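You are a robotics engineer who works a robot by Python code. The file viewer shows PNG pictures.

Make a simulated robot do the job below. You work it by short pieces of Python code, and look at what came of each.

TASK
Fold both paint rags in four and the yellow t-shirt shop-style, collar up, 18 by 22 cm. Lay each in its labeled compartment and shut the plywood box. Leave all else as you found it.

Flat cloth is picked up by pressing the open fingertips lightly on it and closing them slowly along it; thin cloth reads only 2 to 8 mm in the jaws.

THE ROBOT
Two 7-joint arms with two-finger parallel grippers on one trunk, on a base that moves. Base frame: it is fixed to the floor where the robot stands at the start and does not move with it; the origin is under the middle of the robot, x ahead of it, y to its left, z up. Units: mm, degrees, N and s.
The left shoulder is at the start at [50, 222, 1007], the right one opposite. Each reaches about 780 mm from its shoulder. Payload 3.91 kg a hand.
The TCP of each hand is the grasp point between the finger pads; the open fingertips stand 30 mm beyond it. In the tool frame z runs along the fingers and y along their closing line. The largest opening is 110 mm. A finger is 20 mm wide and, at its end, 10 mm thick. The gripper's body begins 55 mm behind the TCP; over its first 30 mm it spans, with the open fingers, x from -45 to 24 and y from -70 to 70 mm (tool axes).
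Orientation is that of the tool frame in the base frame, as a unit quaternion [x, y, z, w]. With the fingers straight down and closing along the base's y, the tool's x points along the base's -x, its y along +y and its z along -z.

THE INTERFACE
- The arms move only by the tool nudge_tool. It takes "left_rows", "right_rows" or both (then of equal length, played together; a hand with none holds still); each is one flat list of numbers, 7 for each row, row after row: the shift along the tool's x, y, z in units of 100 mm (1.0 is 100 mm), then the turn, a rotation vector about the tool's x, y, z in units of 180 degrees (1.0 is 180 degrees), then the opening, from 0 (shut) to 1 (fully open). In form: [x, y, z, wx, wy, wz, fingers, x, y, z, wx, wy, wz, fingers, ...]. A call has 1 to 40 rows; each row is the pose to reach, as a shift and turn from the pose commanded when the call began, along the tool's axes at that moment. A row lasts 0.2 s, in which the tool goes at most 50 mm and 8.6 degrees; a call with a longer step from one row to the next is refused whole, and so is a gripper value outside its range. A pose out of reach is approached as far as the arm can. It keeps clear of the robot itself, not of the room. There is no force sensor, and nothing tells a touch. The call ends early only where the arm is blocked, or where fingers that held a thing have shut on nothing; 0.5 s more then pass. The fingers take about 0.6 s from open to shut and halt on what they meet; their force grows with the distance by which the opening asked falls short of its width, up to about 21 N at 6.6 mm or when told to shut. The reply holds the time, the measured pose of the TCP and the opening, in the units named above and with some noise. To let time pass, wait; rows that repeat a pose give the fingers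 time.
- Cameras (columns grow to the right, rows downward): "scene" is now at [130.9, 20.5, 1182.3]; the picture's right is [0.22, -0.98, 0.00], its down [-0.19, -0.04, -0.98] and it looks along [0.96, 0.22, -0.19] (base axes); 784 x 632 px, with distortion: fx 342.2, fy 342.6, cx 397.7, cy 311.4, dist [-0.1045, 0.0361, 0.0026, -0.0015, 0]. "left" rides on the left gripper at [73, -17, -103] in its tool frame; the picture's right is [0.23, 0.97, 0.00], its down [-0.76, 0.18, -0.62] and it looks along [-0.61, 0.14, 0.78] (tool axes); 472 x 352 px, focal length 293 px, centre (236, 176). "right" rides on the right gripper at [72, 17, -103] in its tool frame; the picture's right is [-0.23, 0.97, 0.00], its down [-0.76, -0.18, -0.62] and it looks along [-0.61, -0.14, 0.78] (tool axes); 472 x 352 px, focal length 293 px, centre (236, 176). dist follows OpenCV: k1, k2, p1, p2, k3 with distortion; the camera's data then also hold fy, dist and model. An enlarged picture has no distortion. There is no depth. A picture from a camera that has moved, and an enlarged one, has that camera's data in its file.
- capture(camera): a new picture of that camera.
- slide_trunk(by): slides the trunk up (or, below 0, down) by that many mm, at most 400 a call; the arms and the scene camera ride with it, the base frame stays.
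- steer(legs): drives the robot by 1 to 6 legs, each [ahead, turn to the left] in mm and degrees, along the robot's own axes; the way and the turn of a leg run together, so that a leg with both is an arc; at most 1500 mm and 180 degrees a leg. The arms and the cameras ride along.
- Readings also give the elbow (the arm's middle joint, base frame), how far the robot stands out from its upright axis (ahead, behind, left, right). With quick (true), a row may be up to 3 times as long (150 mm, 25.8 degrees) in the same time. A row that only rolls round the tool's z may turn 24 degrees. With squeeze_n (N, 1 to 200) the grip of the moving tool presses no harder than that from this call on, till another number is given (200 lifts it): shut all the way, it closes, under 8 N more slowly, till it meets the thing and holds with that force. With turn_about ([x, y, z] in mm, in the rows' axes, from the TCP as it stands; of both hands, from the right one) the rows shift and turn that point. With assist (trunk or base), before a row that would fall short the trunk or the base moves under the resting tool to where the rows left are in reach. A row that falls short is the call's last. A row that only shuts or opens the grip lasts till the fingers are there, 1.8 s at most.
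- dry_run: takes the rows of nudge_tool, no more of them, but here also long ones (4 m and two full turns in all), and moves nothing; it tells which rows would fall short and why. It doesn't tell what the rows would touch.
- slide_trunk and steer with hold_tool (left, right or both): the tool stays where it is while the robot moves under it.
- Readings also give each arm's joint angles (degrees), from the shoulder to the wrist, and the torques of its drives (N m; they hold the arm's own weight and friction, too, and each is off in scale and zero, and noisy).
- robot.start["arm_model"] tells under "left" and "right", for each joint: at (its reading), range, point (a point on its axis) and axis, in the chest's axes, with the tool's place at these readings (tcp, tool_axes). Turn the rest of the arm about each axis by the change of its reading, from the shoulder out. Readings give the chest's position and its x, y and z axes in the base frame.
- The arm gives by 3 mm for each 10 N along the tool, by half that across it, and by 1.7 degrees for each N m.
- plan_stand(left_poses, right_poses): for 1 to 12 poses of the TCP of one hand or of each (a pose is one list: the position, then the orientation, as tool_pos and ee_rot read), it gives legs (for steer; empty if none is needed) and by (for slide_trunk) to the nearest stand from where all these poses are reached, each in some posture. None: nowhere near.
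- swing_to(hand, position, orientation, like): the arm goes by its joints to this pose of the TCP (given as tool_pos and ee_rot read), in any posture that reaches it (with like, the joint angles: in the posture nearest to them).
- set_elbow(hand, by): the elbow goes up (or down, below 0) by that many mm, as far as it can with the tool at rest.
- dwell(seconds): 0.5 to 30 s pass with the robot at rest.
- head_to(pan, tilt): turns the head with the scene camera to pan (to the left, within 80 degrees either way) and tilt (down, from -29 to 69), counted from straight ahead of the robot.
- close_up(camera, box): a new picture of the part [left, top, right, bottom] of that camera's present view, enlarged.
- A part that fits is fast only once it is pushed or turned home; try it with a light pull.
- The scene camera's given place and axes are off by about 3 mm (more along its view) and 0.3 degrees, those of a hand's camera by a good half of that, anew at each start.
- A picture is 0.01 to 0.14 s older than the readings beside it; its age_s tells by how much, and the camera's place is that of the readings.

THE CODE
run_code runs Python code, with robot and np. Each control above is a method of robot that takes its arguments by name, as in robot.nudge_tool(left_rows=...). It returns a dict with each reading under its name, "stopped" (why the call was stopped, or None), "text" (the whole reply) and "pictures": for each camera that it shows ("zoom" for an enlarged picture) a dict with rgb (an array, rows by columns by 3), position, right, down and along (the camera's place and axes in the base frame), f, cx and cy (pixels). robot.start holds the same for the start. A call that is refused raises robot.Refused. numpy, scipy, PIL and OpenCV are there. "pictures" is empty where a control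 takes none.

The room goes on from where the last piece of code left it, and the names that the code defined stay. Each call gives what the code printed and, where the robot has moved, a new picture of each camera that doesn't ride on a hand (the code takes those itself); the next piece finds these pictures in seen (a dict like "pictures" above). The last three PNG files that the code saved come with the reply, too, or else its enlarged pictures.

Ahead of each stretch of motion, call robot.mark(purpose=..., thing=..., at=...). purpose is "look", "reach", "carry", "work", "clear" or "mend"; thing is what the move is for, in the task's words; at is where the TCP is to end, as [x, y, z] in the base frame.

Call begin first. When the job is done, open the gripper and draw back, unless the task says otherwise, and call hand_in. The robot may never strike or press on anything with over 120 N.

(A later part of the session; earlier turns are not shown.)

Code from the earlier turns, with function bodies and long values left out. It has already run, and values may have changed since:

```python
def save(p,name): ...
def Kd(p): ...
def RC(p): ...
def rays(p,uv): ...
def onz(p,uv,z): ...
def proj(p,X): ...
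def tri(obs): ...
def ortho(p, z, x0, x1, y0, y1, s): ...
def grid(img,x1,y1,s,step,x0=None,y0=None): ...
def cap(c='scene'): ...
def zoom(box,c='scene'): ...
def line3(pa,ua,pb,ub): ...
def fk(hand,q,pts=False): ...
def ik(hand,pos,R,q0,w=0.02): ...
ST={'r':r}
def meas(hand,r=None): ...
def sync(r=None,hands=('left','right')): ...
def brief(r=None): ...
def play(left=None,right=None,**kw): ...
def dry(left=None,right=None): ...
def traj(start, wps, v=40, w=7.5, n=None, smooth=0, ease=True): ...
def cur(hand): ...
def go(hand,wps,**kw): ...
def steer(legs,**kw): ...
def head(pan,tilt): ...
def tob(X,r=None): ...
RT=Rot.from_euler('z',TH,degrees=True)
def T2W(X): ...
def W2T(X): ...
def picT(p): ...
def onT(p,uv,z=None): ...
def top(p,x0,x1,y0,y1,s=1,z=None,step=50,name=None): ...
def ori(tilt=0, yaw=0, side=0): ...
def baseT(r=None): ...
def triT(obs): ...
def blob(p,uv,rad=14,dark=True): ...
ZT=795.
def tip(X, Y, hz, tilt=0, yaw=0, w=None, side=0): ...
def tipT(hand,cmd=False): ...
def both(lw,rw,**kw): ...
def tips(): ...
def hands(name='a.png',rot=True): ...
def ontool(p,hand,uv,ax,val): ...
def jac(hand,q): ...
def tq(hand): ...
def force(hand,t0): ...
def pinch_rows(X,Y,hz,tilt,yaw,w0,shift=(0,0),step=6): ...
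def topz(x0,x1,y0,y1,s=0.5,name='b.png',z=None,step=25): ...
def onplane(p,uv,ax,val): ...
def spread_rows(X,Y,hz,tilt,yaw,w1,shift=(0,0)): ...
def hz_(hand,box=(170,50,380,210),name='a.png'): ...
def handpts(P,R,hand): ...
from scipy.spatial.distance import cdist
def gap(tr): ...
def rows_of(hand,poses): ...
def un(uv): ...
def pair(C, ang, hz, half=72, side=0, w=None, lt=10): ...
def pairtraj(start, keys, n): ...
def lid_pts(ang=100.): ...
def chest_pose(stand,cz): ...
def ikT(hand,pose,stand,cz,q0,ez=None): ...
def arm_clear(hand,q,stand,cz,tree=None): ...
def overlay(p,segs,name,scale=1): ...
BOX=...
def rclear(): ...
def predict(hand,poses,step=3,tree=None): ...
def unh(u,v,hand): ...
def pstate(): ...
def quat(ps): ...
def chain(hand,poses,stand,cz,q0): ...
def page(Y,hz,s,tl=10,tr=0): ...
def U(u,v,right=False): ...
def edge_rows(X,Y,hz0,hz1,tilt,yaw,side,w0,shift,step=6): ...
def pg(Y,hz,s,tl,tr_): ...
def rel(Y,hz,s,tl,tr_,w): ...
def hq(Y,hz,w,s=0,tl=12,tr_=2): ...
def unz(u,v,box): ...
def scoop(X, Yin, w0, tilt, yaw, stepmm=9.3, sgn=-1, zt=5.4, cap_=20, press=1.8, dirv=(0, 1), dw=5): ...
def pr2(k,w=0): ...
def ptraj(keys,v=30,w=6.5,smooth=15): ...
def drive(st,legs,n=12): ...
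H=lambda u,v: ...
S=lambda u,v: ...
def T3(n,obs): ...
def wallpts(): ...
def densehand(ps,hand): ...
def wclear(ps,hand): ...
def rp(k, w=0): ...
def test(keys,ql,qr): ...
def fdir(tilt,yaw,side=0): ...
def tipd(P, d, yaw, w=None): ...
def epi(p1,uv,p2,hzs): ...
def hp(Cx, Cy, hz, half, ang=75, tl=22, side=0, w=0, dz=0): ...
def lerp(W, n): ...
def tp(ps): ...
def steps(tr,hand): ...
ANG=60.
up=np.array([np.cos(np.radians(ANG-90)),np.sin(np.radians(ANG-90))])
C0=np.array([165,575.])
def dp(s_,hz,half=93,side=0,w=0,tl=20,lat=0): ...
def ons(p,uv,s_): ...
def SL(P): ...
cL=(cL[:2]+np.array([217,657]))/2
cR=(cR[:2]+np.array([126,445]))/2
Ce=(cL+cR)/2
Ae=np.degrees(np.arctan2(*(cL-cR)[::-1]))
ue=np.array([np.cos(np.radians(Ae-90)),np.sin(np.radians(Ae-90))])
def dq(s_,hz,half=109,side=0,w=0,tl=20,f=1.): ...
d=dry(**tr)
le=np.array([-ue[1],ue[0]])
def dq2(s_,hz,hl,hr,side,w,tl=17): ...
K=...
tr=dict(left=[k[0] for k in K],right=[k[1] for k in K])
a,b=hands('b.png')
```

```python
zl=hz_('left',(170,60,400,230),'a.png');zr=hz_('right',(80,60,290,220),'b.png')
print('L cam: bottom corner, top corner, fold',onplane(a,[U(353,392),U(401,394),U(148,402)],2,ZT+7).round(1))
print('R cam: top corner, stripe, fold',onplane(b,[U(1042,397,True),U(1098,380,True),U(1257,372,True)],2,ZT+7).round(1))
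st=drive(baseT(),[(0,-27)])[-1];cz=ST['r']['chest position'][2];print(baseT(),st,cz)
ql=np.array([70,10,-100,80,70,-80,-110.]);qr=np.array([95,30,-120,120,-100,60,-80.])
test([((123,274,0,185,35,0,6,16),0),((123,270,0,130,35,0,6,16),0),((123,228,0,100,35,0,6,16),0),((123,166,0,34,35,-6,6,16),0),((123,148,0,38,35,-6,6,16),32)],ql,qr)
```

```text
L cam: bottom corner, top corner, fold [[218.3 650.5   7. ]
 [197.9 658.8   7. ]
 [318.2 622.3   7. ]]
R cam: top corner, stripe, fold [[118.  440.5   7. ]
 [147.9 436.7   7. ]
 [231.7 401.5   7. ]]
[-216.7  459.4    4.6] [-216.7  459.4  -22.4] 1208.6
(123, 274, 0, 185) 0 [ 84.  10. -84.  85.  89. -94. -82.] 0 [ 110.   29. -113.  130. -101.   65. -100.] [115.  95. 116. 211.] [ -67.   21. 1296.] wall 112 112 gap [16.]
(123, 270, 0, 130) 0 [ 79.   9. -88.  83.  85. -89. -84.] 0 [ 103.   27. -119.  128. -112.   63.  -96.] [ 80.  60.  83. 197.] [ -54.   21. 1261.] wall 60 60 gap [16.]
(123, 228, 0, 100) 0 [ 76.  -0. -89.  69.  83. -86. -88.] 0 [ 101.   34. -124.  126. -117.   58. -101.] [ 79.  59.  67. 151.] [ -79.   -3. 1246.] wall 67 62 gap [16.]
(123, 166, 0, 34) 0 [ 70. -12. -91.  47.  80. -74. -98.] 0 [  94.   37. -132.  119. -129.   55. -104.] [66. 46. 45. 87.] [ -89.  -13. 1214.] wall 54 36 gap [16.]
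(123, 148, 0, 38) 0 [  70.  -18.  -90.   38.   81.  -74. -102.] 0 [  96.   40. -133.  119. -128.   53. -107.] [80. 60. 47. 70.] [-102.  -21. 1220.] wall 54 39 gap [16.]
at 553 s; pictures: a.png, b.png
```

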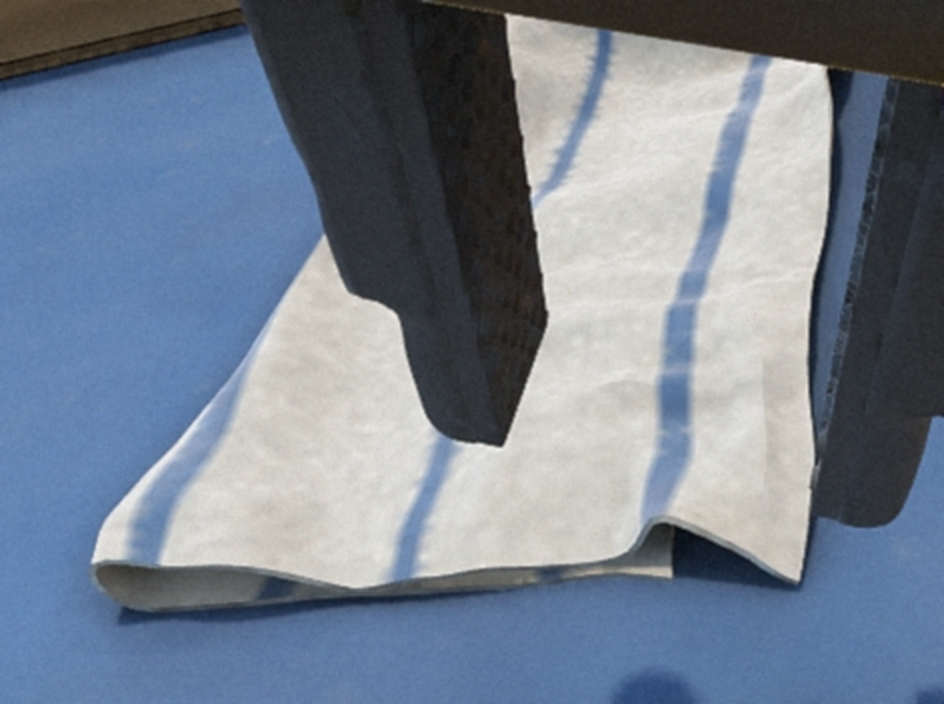

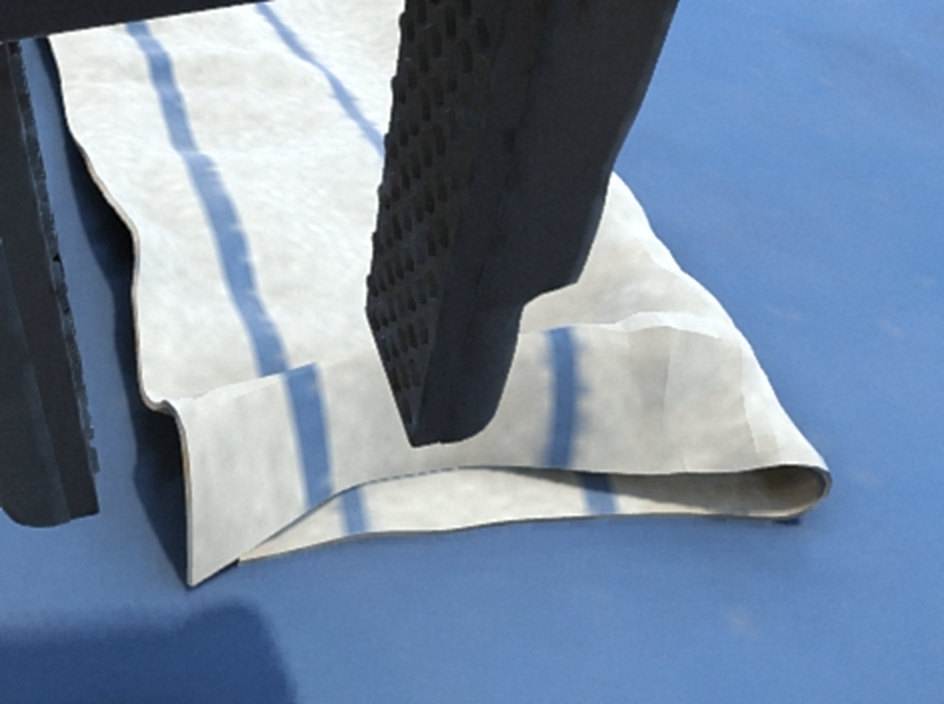

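```python
G0=(222,526,-20)
Lh,Rh=rp((*G0,32,38,0,13,6),42)
lw=[tip(250,640,70,16,-145,38,6),tip(272,570,62,14,-178,40),tip(264,514,48,13,-200,42),Lh]
rw=[tip(118,460,68,13,38,38,-6),tip(145,505,62,9,8,40),tip(178,540,48,6,-20,42),Rh]
tr=dict(left=lerp([cur('left')]+lw,20),right=lerp([cur('right')]+rw,20))
print(steps(tr['left'],'left'),steps(tr['right'],'right'),gap(tr));predict('right',tr['right'],5);predict('left',tr['left'],5);print(dry(**tr))
```

```text
(np.float64(19.3), np.float64(7.1)) (np.float64(13.9), np.float64(6.6)) [232. 220. 206. 190. 172. 153. 132. 111.  92.  74.  59.  46.  38.  32.  29.  25.  22.  19.  17.  16.]
[ 97. 423. 885.] 0 [  91.   24. -126.  131. -138.   65. -118.] [128. 108. 135. 299.] [ 138.  160. 1200.]
[114. 465. 892.] 0 [  87.   17. -115.  118. -120.   72.  -99.] [161. 141. 168. 374.] [ 145.  198. 1183.]
[148. 515. 884.] 0 [  81.    9. -107.  100. -111.   75.  -80.] [197. 177. 204. 425.] [ 145.  238. 1157.]
[179. 541. 869.] 0 [  77.    3. -104.   85. -107.   77.  -69.] [218. 206. 233. 442.] [ 139.  271. 1138.]
[183. 540. 858.] 0 [  76.    2. -105.   83. -108.   75.  -70.] [219. 206. 233. 440.] [ 138.  273. 1133.]
[216. 684. 885.] 0 [  77.   52. -101.   96.   95.  -54.  -83.] [673. 850. 693. 614.] [  -9.  921. 1161.]
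[261. 637. 893.] 0 [  80.   29.  -99.   71.  102.  -76. -117.] [673. 763. 621. 551.] [  69.  834. 1157.]
[277. 554. 884.] 0 [  80.    7. -102.   53.   99.  -84. -142.] [661. 653. 497. 463.] [ 106.  723. 1151.]
[269. 511. 868.] 0 [  78.   -1. -104.   48.   96.  -84. -155.] [631. 611. 440. 412.] [ 106.  681. 1143.]
[264. 511. 858.] 0 [  77.   -1. -105.   49.   95.  -83. -154.] [631. 611. 438. 411.] [ 105.  683. 1138.]
every row is in reach
at 553 s; pictures: scene
```

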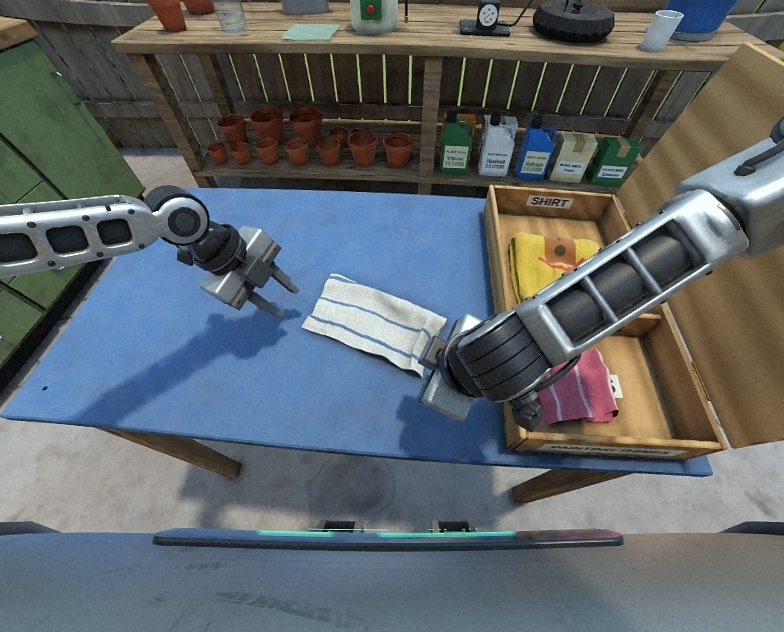

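```python
def armpts(hand,q,stand,cz):
    o,Rb=chest_pose(stand,cz);p_,R_,pts=fk(hand,q,True);S,E,Wr=[Rb.apply(pts[i])+o for i in(1,3,5)];P=Rb.apply(p_)+o;t=np.linspace(0,1,25)[:,None]
    return dict(fore=E+(Wr-E)*t,wrist=Wr+(P-Wr)*t*0.5,E=E,W=Wr)
def aa(l_,r_,stand=None,ql0=None,qr0=None):
    stand=baseT() if stand is None else stand
    ql,e1=ikT('left',l_,stand,cz,np.array([77,-1,-105,49,95,-83,-154.]) if ql0 is None else ql0);qr,e2=ikT('right',r_,stand,cz,np.array([76,2,-105,83,-108,75,-70.]) if qr0 is None else qr0)
    A,B=armpts('left',ql,stand,cz),armpts('right',qr,stand,cz)
    return [round(cdist(A[i],B[j]).min()) for i,j in(('fore','wrist'),('fore','fore'),('wrist','wrist'))],round(e1),round(e2),ql.round(),qr.round()
for lt,rt in ((13,6),(6,16),(4,20),(8,20),(3,25)):
    l_,r_=rp((223,526,-20,6,36,0,lt,rt),42);print(lt,rt,gap(dict(left=[l_],right=[r_])),aa(l_,r_))
print('pink-like',aa(*rp((115,410,0,6,47,0,5,9),34)))
print('box',aa(*rp((123,166,0,26,47,-6,5,9),0),st,np.array([70,-12,-91,47,80,-74,-98.]),np.array([94,37,-132,119,-129,55,-104.])))
print('box new',aa(*rp((123,166,0,30,36,-6,5,18),0),st,np.array([70,-12,-91,47,80,-74,-98.]),np.array([94,37,-132,119,-129,55,-104.])))
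```

```text
13 6 [12.] ([70, 70, 113], 0, 0, array([  74.,   -3., -105.,   45.,   94.,  -80., -156.]), array([  74.,    1., -107.,   79., -110.,   73.,  -71.]))
6 16 [18.] ([94, 94, 120], 0, 0, array([  76.,    3., -106.,   58.,   90.,  -73., -148.]), array([  75.,   -2., -111.,   83., -118.,   76.,  -61.]))
4 20 [22.] ([104, 104, 124], 0, 0, array([  76.,    5., -106.,   62.,   88.,  -71., -146.]), array([  75.,   -3., -112.,   84., -122.,   78.,  -57.]))
8 20 [27.] ([105, 105, 132], 0, 0, array([  75.,    2., -106.,   55.,   91.,  -75., -150.]), array([  75.,   -3., -112.,   84., -122.,   78.,  -57.]))
3 25 [29.] ([117, 117, 132], 0, 0, array([  76.,    6., -106.,   63.,   87.,  -70., -145.]), array([  75.,   -5., -114.,   84., -126.,   80.,  -53.]))
pink-like ([141, 139, 124], 0, 0, array([  73.,   -4., -106.,   73.,   83.,  -72., -105.]), array([  75.,   24., -119.,  124., -131.,   74.,  -64.]))
box ([144, 144, 124], 0, 0, array([  69.,  -13.,  -91.,   43.,   80.,  -73., -101.]), array([  94.,   34., -132.,  116., -119.,   56., -110.]))
box new ([153, 157, 122], 0, 0, array([ 69., -12., -92.,  47.,  79., -73., -98.]), array([  93.,   38., -132.,  120., -134.,   55., -102.]))
at 553 s; pictures: none, as the robot has not moved
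```

```python
G0=(224,526,-20)
Lh,Rh=rp((*G0,30,36,0,7,20),42)
lw=[tip(250,640,70,14,-145,38,6),tip(272,570,62,10,-178,40),tip(263,514,48,7,-200,42),Lh]
rw=[tip(118,460,68,17,38,38,-6),tip(148,505,62,19,8,40),tip(182,540,48,20,-20,42),Rh]
tr=dict(left=lerp([cur('left')]+lw,19),right=lerp([cur('right')]+rw,19))
print(steps(tr['left'],'left'),steps(tr['right'],'right'),gap(tr).min(),[aa(l_,r_)[0] for l_,r_ in list(zip(tr['left'],tr['right']))[8::3]]);assert 'every row' in dry(**tr)
robot.mark(purpose='reach',thing='white paint rag',at=Rh[0].round().tolist())
play(**tr);tips();brief()
a,b=hands('b.png')
```

```text
(np.float64(20.0), np.float64(7.5)) (np.float64(15.0), np.float64(6.8)) 26.0 [[227, 228, 208], [143, 143, 156], [109, 109, 139], [104, 104, 131]]
t 557.2 l [257.3 513.8  31.3] d [-0.6  0.1  0.2] w 42.8 | r [189.8 538.5  33.1] d [-0.4  0.2 -0.3] w 40.5
t 557.2 stopped None base [1106.4, 569.9, -79.7] chest z 1208.2 out [590.0, 290.0, 300.0, 290.0]
  left [1206.6  100.   856.1] err [-0.1  0.4  0.1] z [0.03, 0.12, -0.99] y [-0.97, 0.25, -0.0] w 42.8 q [79.0, 4.0, -106.0, 60.0, 92.0, -76.0, -148.0] el [1387.0, 273.0, 1145.0]
  right [1228.   183.1  856.3] err [ 0.1  0.3 -0.3] z [-0.08, -0.33, -0.94] y [0.97, -0.24, -0.0] w 40.5 q [73.0, -1.0, -105.0, 86.0, -124.0, 84.0, -61.0] el [969.0, 207.0, 1116.0]
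at 557 s; pictures: scene, b.png
```

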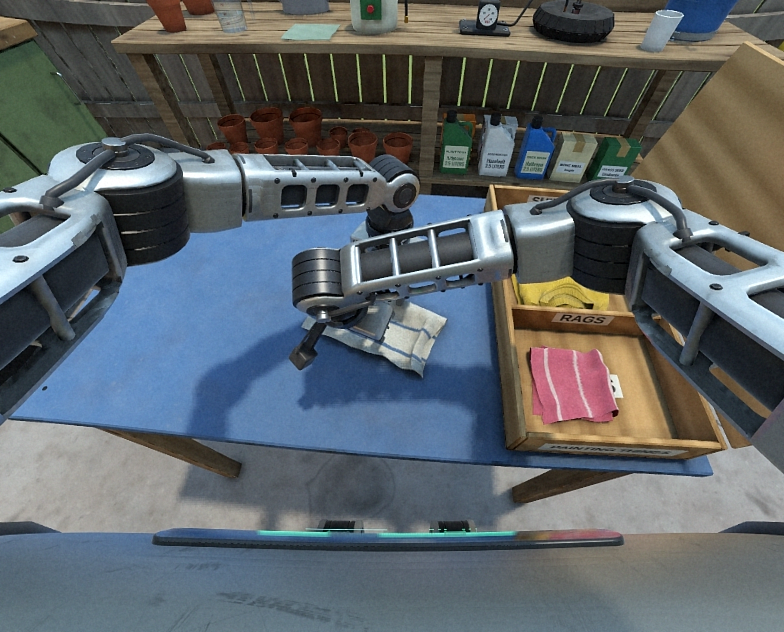

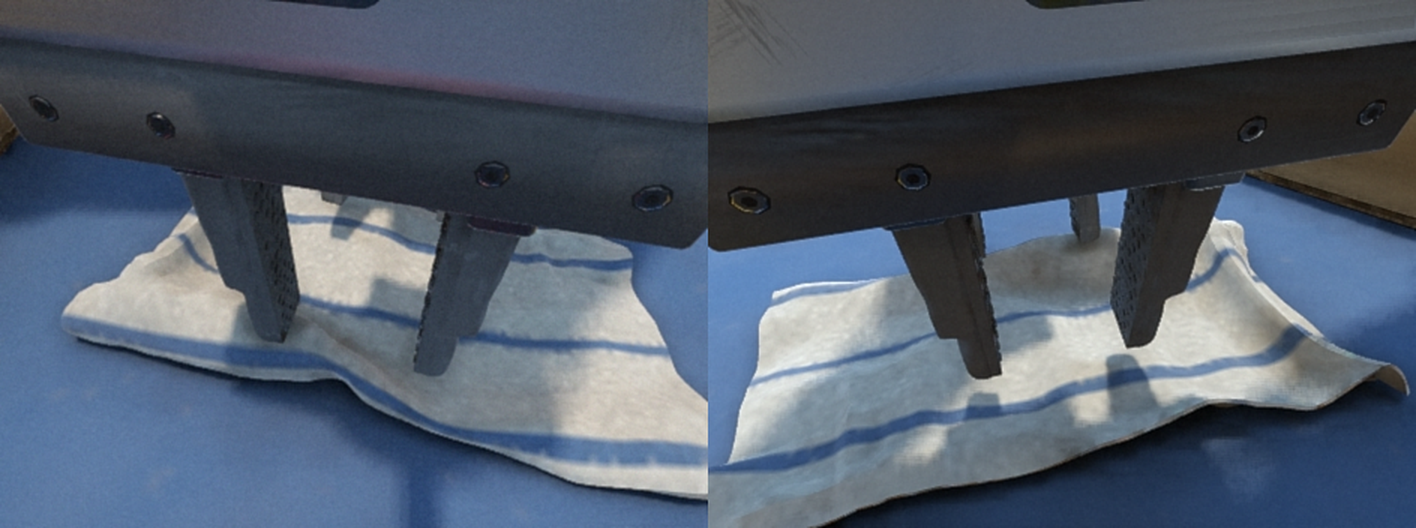

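```python
ug=np.array([np.cos(np.radians(-20)),np.sin(np.radians(-20))]);lg=np.array([-ug[1],ug[0]])
def GL(P): P=np.atleast_2d(P);return np.c_[(P[:,:2]-G0[:2])@ug,(P[:,:2]-G0[:2])@lg,P[:,2]].round(1).tolist()
for z_ in (9,15): print(GL(onplane(a,[U(345,380),U(260,378),U(450,443),U(65,330)],2,ZT+z_)))
print('near edge, stripe',GL(onplane(b,[U(1060,462,True),U(1050,403,True),U(1408,390,True)],2,ZT+9)))
print('bottom corners',GL(np.array([[218,650.5,7],[127,441,7],[318,622,7],[231.7,401.5,7]])))
```

```text
[[40.0, -2.2, 9.0], [46.9, -33.1, 9.0], [54.6, 37.8, 9.0], [45.3, -116.6, 9.0]]
[[43.5, -1.5, 15.0], [50.1, -31.1, 15.0], [57.5, 36.9, 15.0], [48.6, -111.2, 15.0]]
near edge, stripe [[-66.5, 8.3, 9.0], [-43.1, 7.0, 9.0], [-70.9, -112.4, 9.0]]
bottom corners [[-48.2, 114.9, 7.0], [-62.1, -113.0, 7.0], [55.5, 122.4, 7.0], [49.8, -114.4, 7.0]]
at 557 s; pictures: none, as the robot has not moved
```

```python
c_=np.array(G0[:2])-2*ug+1*lg;G1=(c_[0],c_[1],-20)
Ld,Rd=rp((*G1,5.6,34,0,7,20),42);tr=both([Ld],[Rd],v=9)
ws=list(np.linspace(42,13,8)[1:])+[0,0]
for w_ in ws:
    l_,r_=rp((*G1,5.6,34,0,7,20),w_);tr['left'].append(l_);tr['right'].append(r_)
for hz in (10,20,32,44,50):
    l_,r_=rp((*G1,hz,34,0,7,20),0);tr['left'].append(l_);tr['right'].append(r_)
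print(gap(tr).min());assert 'every row' in dry(**tr)
robot.mark(purpose='work',thing='white paint rag',at=tr['right'][-1][0].round().tolist())
play(**tr);tips()
a,b=hands('b.png');zr=hz_('right',(100,10,380,220),'a.png');zl=hz_('left',(100,10,380,220),'c.png')
```

```text
22.0
t 567.3 l [253.8 516.4  51. ] d [-0.6  0.4 -0.2] w 2.4 | r [190.2 539.8  53.4] d [-0.4  0.6 -0. ] w 3.7
at 567 s; pictures: scene, b.png, a.png, c.png
```

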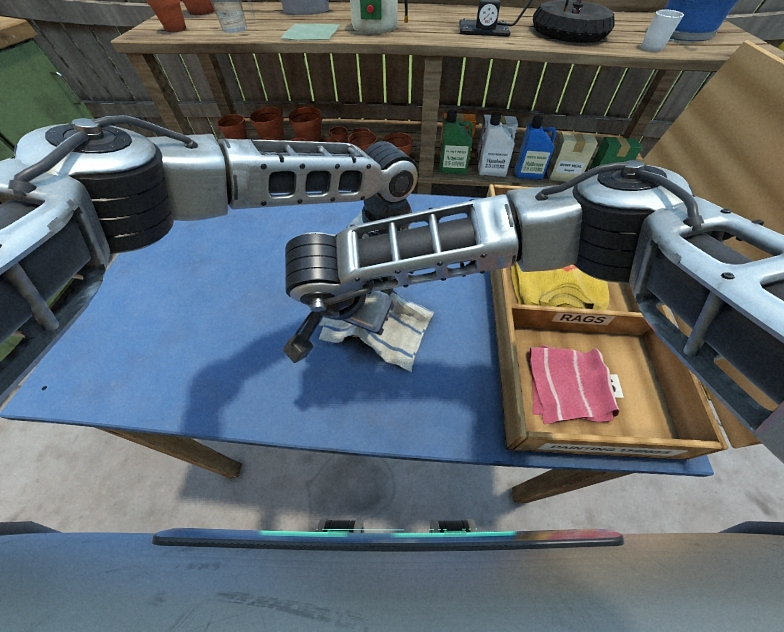

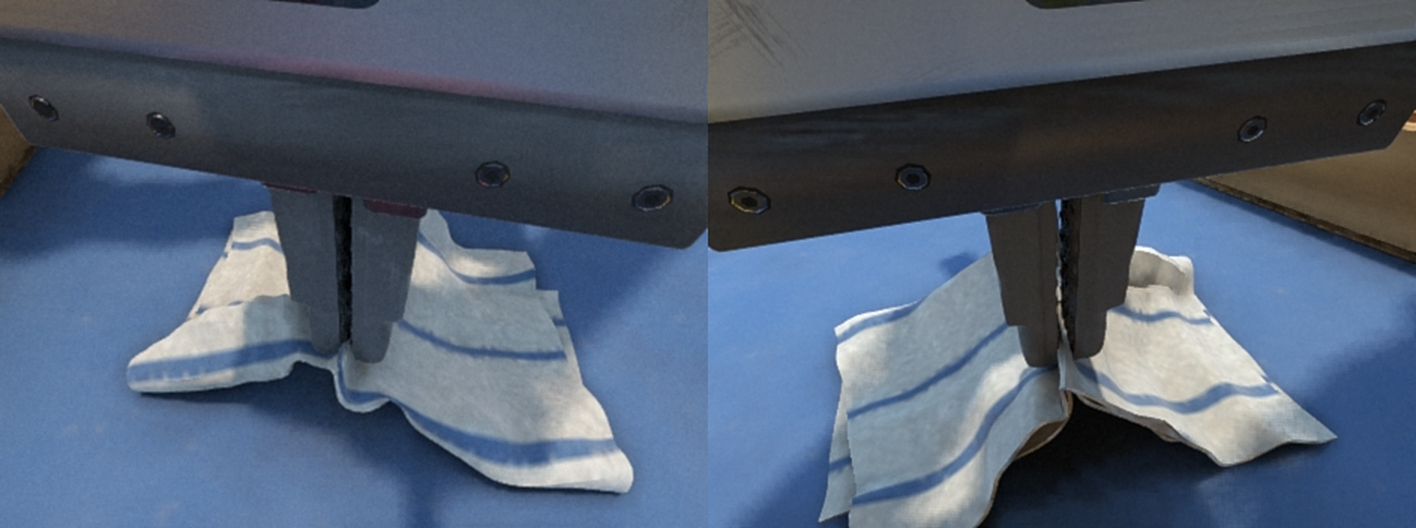

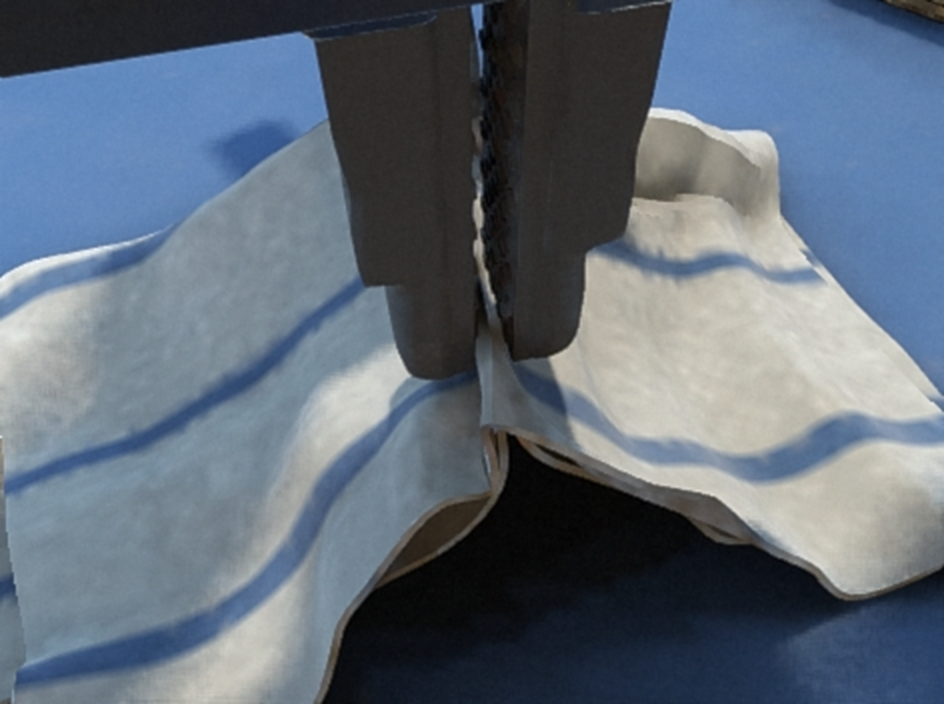

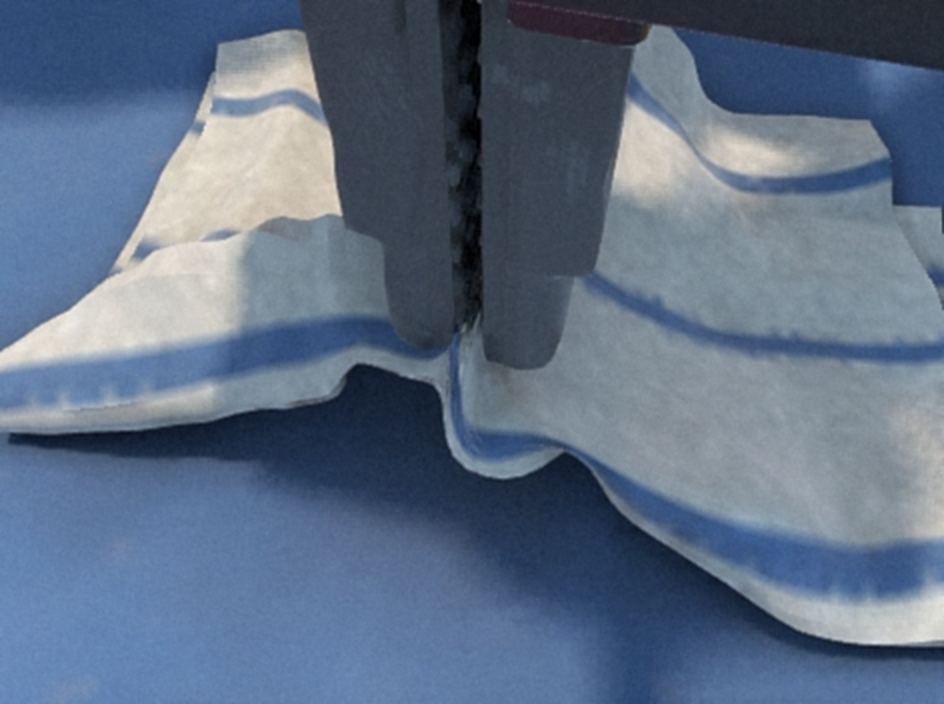

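```python
K=[rp((*G1,95,34,0,7,20),0),rp((215,520,-17,150,34,0,7,19),0),rp((180,480,-3,195,34,0,6,18),0),rp((158,448,12,205,34,0,6,17),0)]
tr=both([k[0] for k in K],[k[1] for k in K],v=24,smooth=15);print(gap(tr).min(),[aa(l_,r_)[0][0] for l_,r_ in list(zip(tr['left'],tr['right']))[::2]]);predict('right',tr['right'],4);assert 'every row' in dry(**tr)
robot.mark(purpose='carry',thing='white paint rag',at=K[-1][1][0].round().tolist())
play(**tr);tips();print(rclear())
qr=np.array(ST['r']['right_joint angles']);cz=ST['r']['chest position'][2]
for st_ in drive(baseT(),[(0,-27)],6): print(st_.round(),*arm_clear('right',qr,st_,cz))
a,b=hands('b.png');zr=hz_('right',(100,0,380,210),'a.png');zl=hz_('left',(100,0,380,210),'c.png')
```

```text
15.0 [102, 101, 108, 127, 142, 149]
[181. 543. 888.] 0 [  76.   -0. -103.   90. -122.   87.  -60.] [224. 218. 245. 453.] [ 137.  284. 1133.]
[171. 529. 976.] 0 [  85.    5.  -95.  101. -113.   95.  -62.] [217. 203. 230. 455.] [ 147.  261. 1178.]
[ 130.  467. 1025.] 0 [  90.   19.  -90.  123. -107.   95.  -75.] [154. 134. 161. 402.] [ 144.  186. 1206.]
[ 116.  439. 1032.] 0 [  90.   27.  -89.  131. -106.   93.  -84.] [119.  99. 126. 370.] [ 134.  148. 1209.]
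t 569.9 l [190.4 455.3 206.3] d [-0.8  0.2  0.2] w 2.4 | r [124.3 441.3 208. ] d [-0.4  0.3  0.1] w 3.7
(array([122., 102., 129., 372.]), array([ 135.,  151., 1209.]))
[-217.  459.    5.] [122. 102. 129. 372.] [ 135.  151. 1209.]
[-217.  459.    0.] [ 97.  77. 104. 349.] [ 110.  124. 1209.]
[-217.  459.   -4.] [ 75.  55.  82. 326.] [  82.  100. 1209.]
[-217.  459.   -9.] [ 55.  35.  62. 304.] [  53.   77. 1209.]
[-217.  459.  -13.] [ 39.  19.  46. 280.] [  23.   57. 1209.]
[-217.  459.  -18.] [ 29.   9.  36. 254.] [ -10.   40. 1209.]
[-217.  459.  -22.] [ 37.  17.  44. 231.] [ -43.   25. 1209.]
at 571 s; pictures: scene, b.png, a.png, c.png
```

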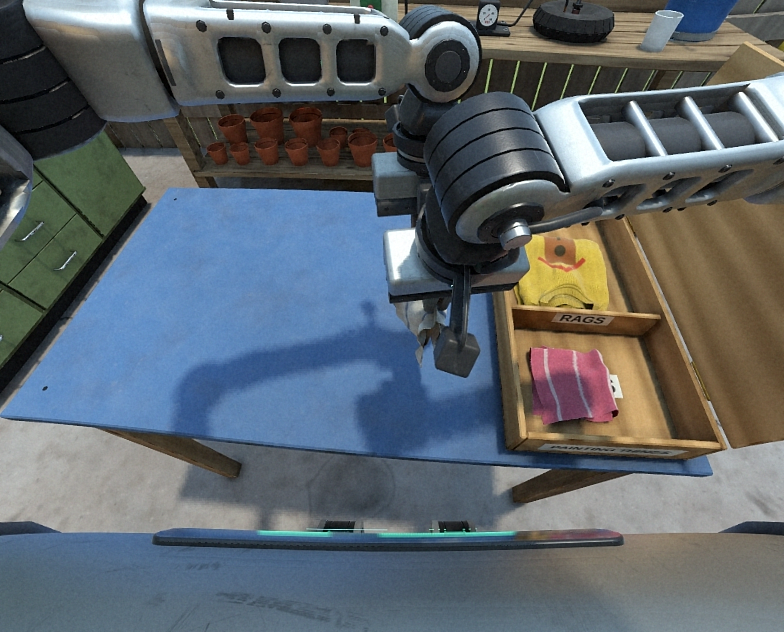

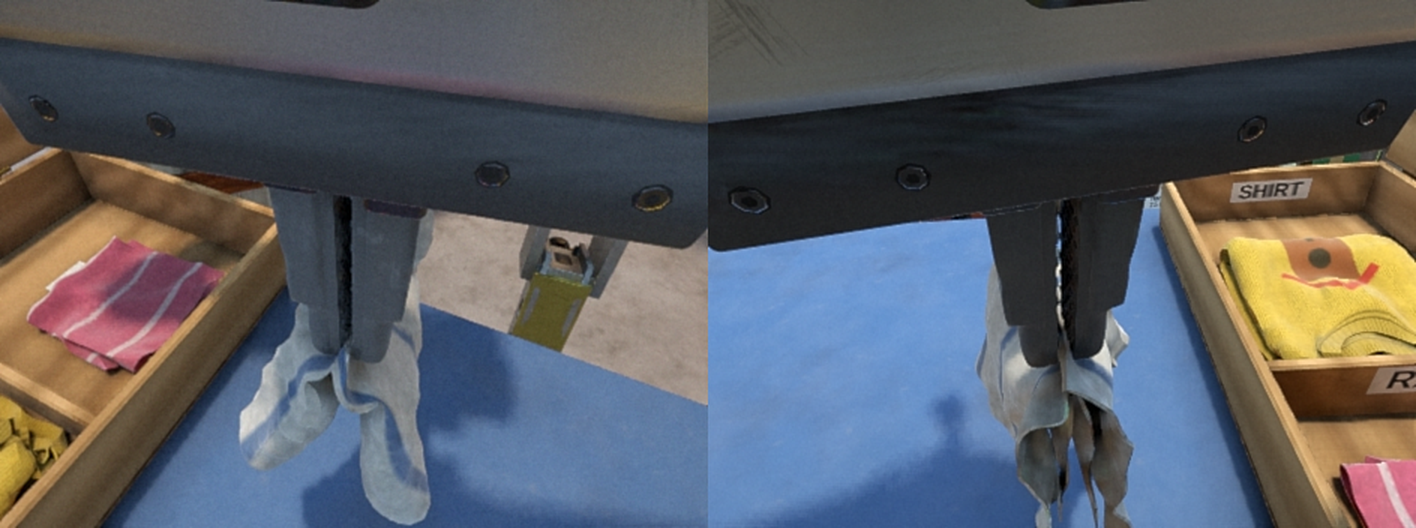

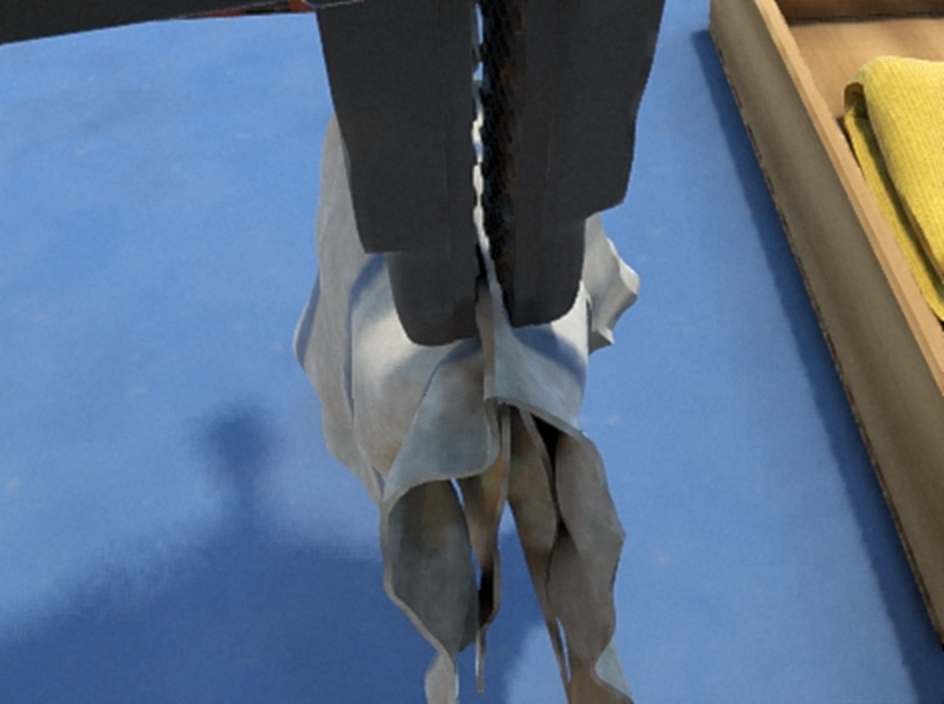

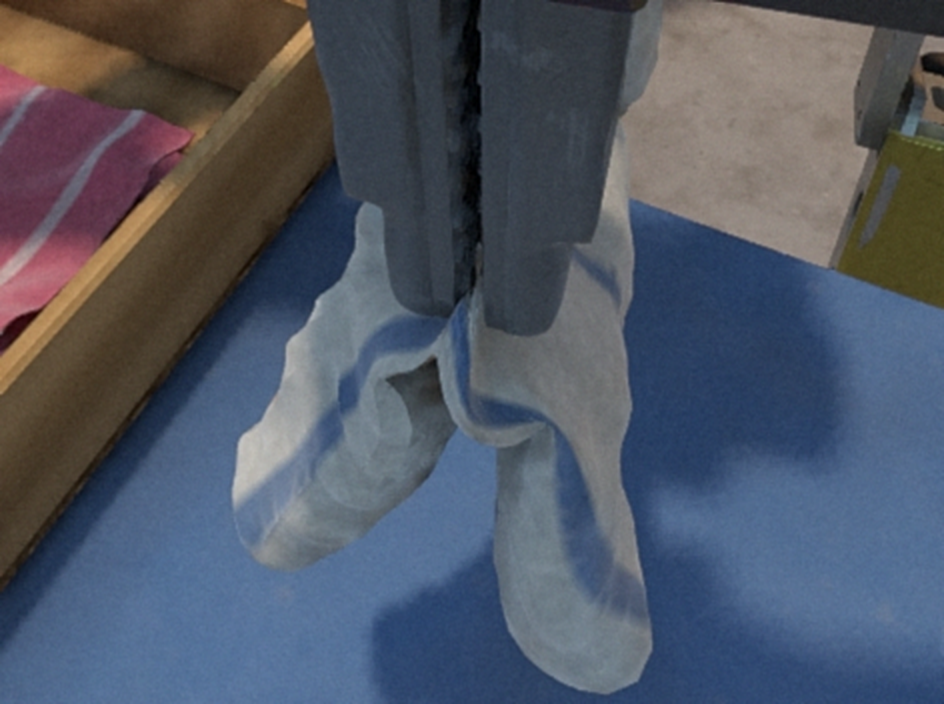

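```python
robot.mark(purpose='carry',thing='white paint rag',at=T2W([88,275,ZT+235]).round().tolist())
r=robot.set_elbow(hand='right',by=100);ST['r']=r;brief(r);tips()
qr=np.array(r['right_joint angles']);cz=r['chest position'][2]
for st_ in drive(baseT(),[(0,-27)],6): print(st_.round(),*arm_clear('right',qr,st_,cz))
st=drive(baseT(),[(0,-27)])[-1]
test([((123,274,0,200,34,0,6,17),0),((123,200,0,185,34,0,6,17),0),((123,148,0,160,34,0,6,17),0),((123,162,0,132,34,0,6,17),0),((123,200,0,98,34,4,6,17),0),((123,252,0,34,34,10,6,17),0),((123,266,0,38,34,10,6,17),32)],np.array(r['left_joint angles']),qr)
```

```text
t 571.9 stopped None base [1106.4, 569.9, -79.7] chest z 1207.5 out [520.0, 290.0, 300.0, 390.0]
  left [1143.8  161.3 1030.7] err [ 0.2  0.8 -0.2] z [-0.03, 0.1, -0.99] y [-0.95, -0.3, -0.0] w 2.4 q [98.0, 8.0, -97.0, 86.0, 104.0, -85.0, -96.0] el [1406.0, 272.0, 1244.0]
  right [1119.6  237.1 1031.3] err [ 0.3  0.4 -0.3] z [0.09, -0.28, -0.96] y [0.95, 0.31, -0.0] w 3.7 q [111.0, 24.0, -108.0, 130.0, -98.0, 73.0, -80.0] el [842.0, 204.0, 1303.0]
t 571.9 l [190.5 455.4 205.9] d [-0.7  0.3 -0.2] w 2.4 | r [124.4 441.3 207.6] d [-0.4  0.3 -0.3] w 3.7
[-217.  459.    5.] [180. 160. 187. 372.] [ 122.  162. 1303.]
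[-217.  459.    0.] [161. 141. 168. 349.] [  98.  137. 1303.]
[-217.  459.   -4.] [145. 125. 152. 326.] [  71.  113. 1303.]
[-217.  459.   -9.] [132. 112. 139. 304.] [  43.   91. 1303.]
[-217.  459.  -13.] [121. 101. 128. 280.] [  14.   72. 1303.]
[-217.  459.  -18.] [116.  96. 123. 255.] [ -18.   55. 1303.]
[-217.  459.  -22.] [120. 100. 127. 231.] [ -50.   41. 1303.]
(123, 274, 0, 200) 0 [ 98.   9. -98.  86. 104. -83. -83.] 0 [ 110.   30. -109.  130.  -99.   68. -100.] [115.  95. 117. 213.] [ -72.   16. 1294.] wall 127 127 gap [16.]
(123, 200, 0, 185) 0 [ 94.  -6. -98.  63. 104. -84. -89.] 0 [ 110.   45. -115.  130. -102.   65. -115.] [138. 118. 100. 138.] [-132.  -28. 1277.] wall 133 124 gap [16.]
(123, 148, 0, 160) 0 [  90.  -21. -100.   39.  103.  -85.  -99.] 0 [ 108.   53. -119.  127. -105.   61. -125.] [159. 139.  74.  82.] [-169.  -46. 1258.] wall 111 103 gap [16.]
(123, 162, 0, 132) 0 [  87.  -17. -101.   46.  102.  -81.  -96.] 0 [ 104.   50. -120.  127. -111.   60. -119.] [137. 117.  68.  91.] [-150.  -42. 1246.] wall 89 81 gap [16.]
(123, 200, 0, 98) 0 [  85.  -12. -105.   54.  100.  -81.  -93.] 0 [  97.   45. -120.  126. -117.   56. -112.] [102.  82.  61. 117.] [-124.  -33. 1223.] wall 67 62 gap [16.]
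(123, 252, 0, 34) 0 [  80.   -8. -110.   58.   98.  -79.  -92.] 0 [  83.   38. -119.  120. -128.   50. -103.] [ 55.  35.  48. 149.] [ -94.  -13. 1170.] wall 39 31 gap [16.]
(123, 266, 0, 38) 0 [  81.   -4. -111.   63.   97.  -78.  -90.] 0 [  83.   35. -118.  121. -129.   52. -101.] [ 46.  26.  46. 163.] [ -85.   -7. 1168.] wall 9 9 gap [16.]
at 572 s; pictures: scene
```

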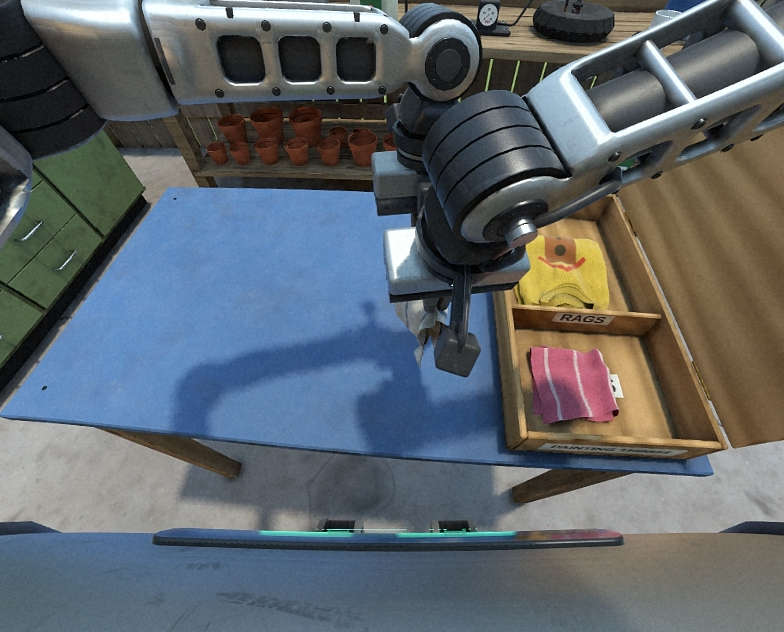

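```python
robot.mark(purpose='carry',thing='white paint rag',at=T2W([80,290,ZT+235]).round().tolist())
r=steer([[0,-27]]);tips();print(baseT(),rclear())
p=cap();overlay(p,BOX,'a.png',2);a,b=hands('b.png')
```

```text
t 574.0 stopped None base [1106.3, 567.5, -106.5] chest z 1207.7 out [520.0, 290.0, 300.0, 390.0]
  left [ 954.4  188.2 1030.9] err [0. 0. 0.] z [0.02, 0.1, -0.99] y [-0.99, 0.17, 0.0] w 2.4 q [98.0, 8.0, -97.0, 86.0, 104.0, -85.0, -96.0] el [1239.0, 168.0, 1244.0]
  right [ 966.7  266.6 1031.3] err [0. 0. 0.] z [-0.05, -0.29, -0.96] y [0.99, -0.17, -0.0] w 3.7 q [111.0, 24.0, -107.0, 130.0, -98.0, 74.0, -80.0] el [705.0, 363.0, 1302.0]
t 574.0 l [145.  271.  206.1] d [0. 0. 0.] w 2.4 | r [ 79.7 287.9 207.6] d [0. 0. 0.] w 3.7
[-214.3  459.   -22.2] (array([118.,  98., 125., 231.]), array([ -46.,   41., 1303.]))
at 576 s; pictures: scene, a.png, b.png
```

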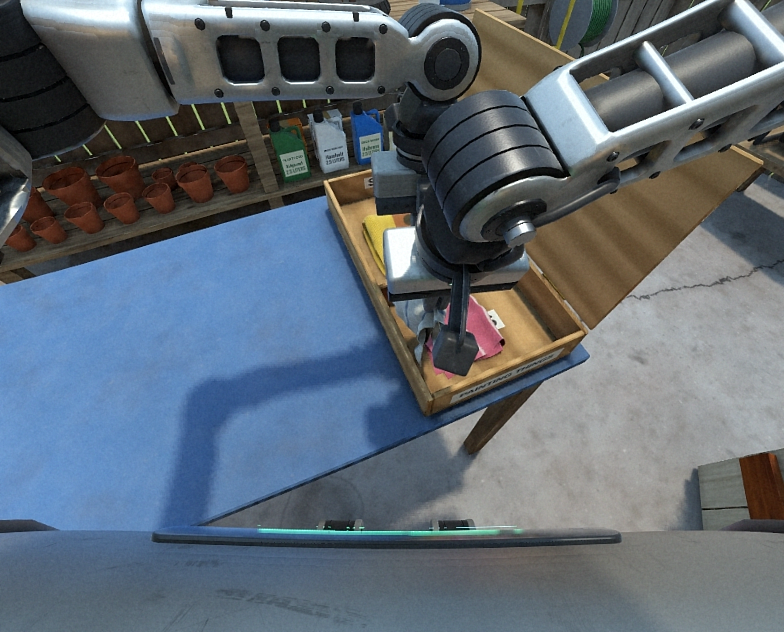

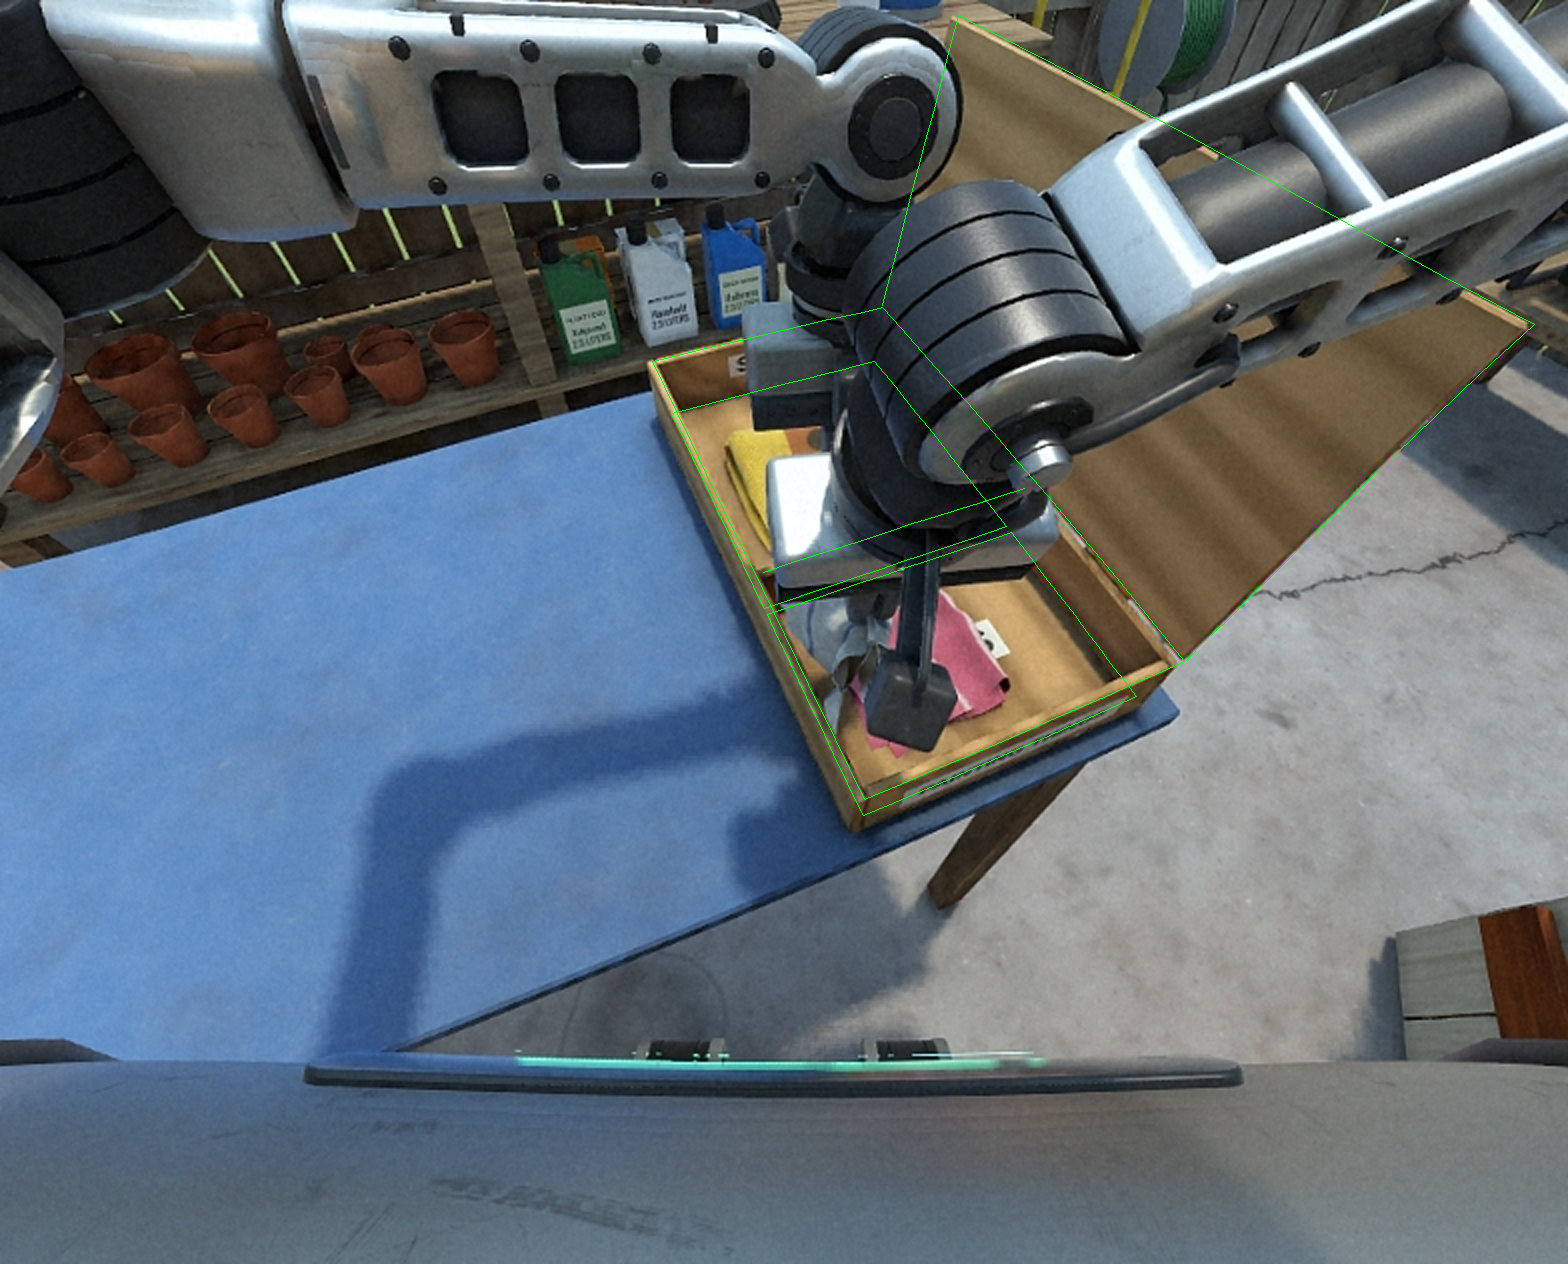

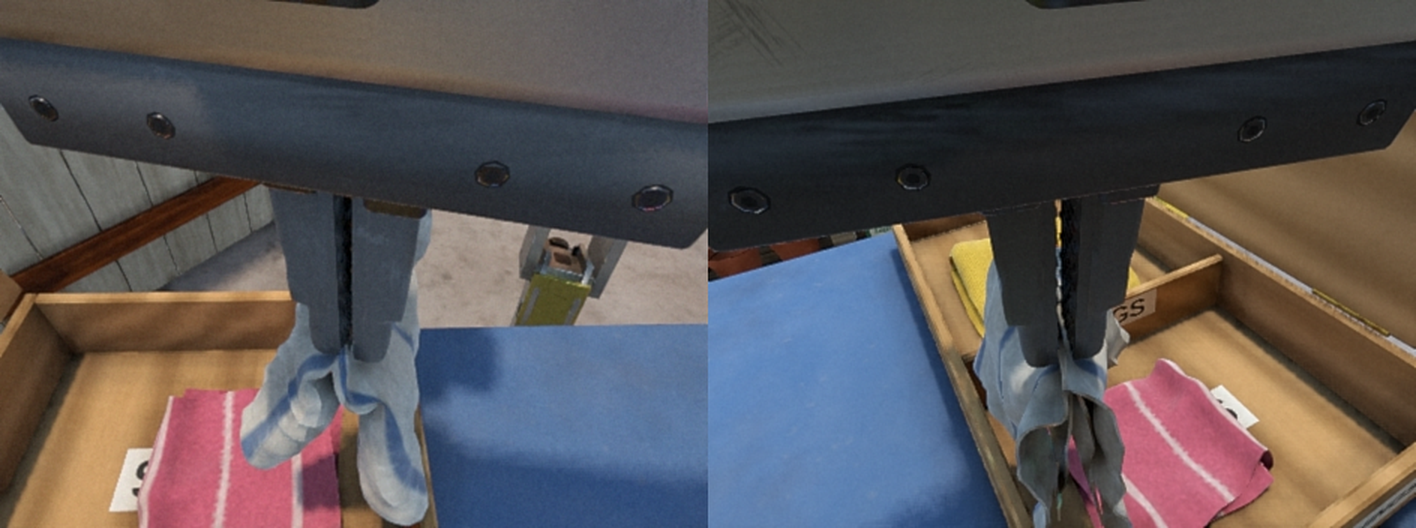

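```python
keys=[(122,215,-2,190,34,-3,6,17),(123,150,0,168,34,-6,6,17),(123,150,0,144,34,-7,6,17),(123,172,0,122,34,-7,6,17),(123,208,0,88,34,-8,6,17),(123,243,0,50,34,-9,6,17),(123,253,0,33,34,-9,6,17)]
K=[rp(k,0) for k in keys];tr=both([k[0] for k in K],[k[1] for k in K],v=20,smooth=10)
d=dry(**tr);print(d,gap(tr).min(),min(wclear(p_,'left') for p_ in tr['left']),min(wclear(p_,'right') for p_ in tr['right']));predict('right',tr['right'],2)
```

```text
every row is in reach 15.0 23 23
[  72.  281. 1029.] 0 [ 111.   26. -108.  131.  -99.   73.  -82.] [117.  97. 123. 220.] [ -55.   31. 1301.]
[  76.  244. 1022.] 0 [ 111.   34. -112.  132. -101.   71.  -96.] [119.  99. 115. 186.] [ -84.    4. 1294.]
[  79.  208. 1013.] 0 [ 111.   41. -115.  132. -103.   68. -108.] [130. 110. 105. 150.] [-112.  -17. 1286.]
[  80.  172. 1001.] 0 [ 111.   46. -119.  131. -106.   67. -115.] [142. 122.  93. 114.] [-136.  -32. 1277.]
[ 80. 155. 977.] 0 [ 108.   47. -122.  129. -111.   65. -117.] [137. 117.  80.  94.] [-139.  -36. 1265.]
[ 80. 176. 948.] 0 [ 103.   42. -123.  129. -117.   65. -110.] [105.  85.  70. 110.] [-112.  -25. 1250.]
[ 80. 204. 922.] 0 [  98.   35. -122.  127. -123.   67. -102.] [ 69.  49.  59. 134.] [ -79.   -8. 1232.]
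[ 80. 230. 895.] 0 [  93.   29. -123.  125. -127.   69.  -96.] [ 38.  18.  43. 156.] [ -52.   13. 1210.]
[ 80. 254. 866.] 0 [  88.   23. -123.  121. -131.   70.  -92.] [ 21.   1.  28. 174.] [ -31.   35. 1185.]
[ 80. 257. 859.] 0 [  86.   22. -123.  120. -131.   70.  -91.] [ 20.   0.  27. 177.] [ -28.   39. 1179.]
at 576 s; pictures: scene
```

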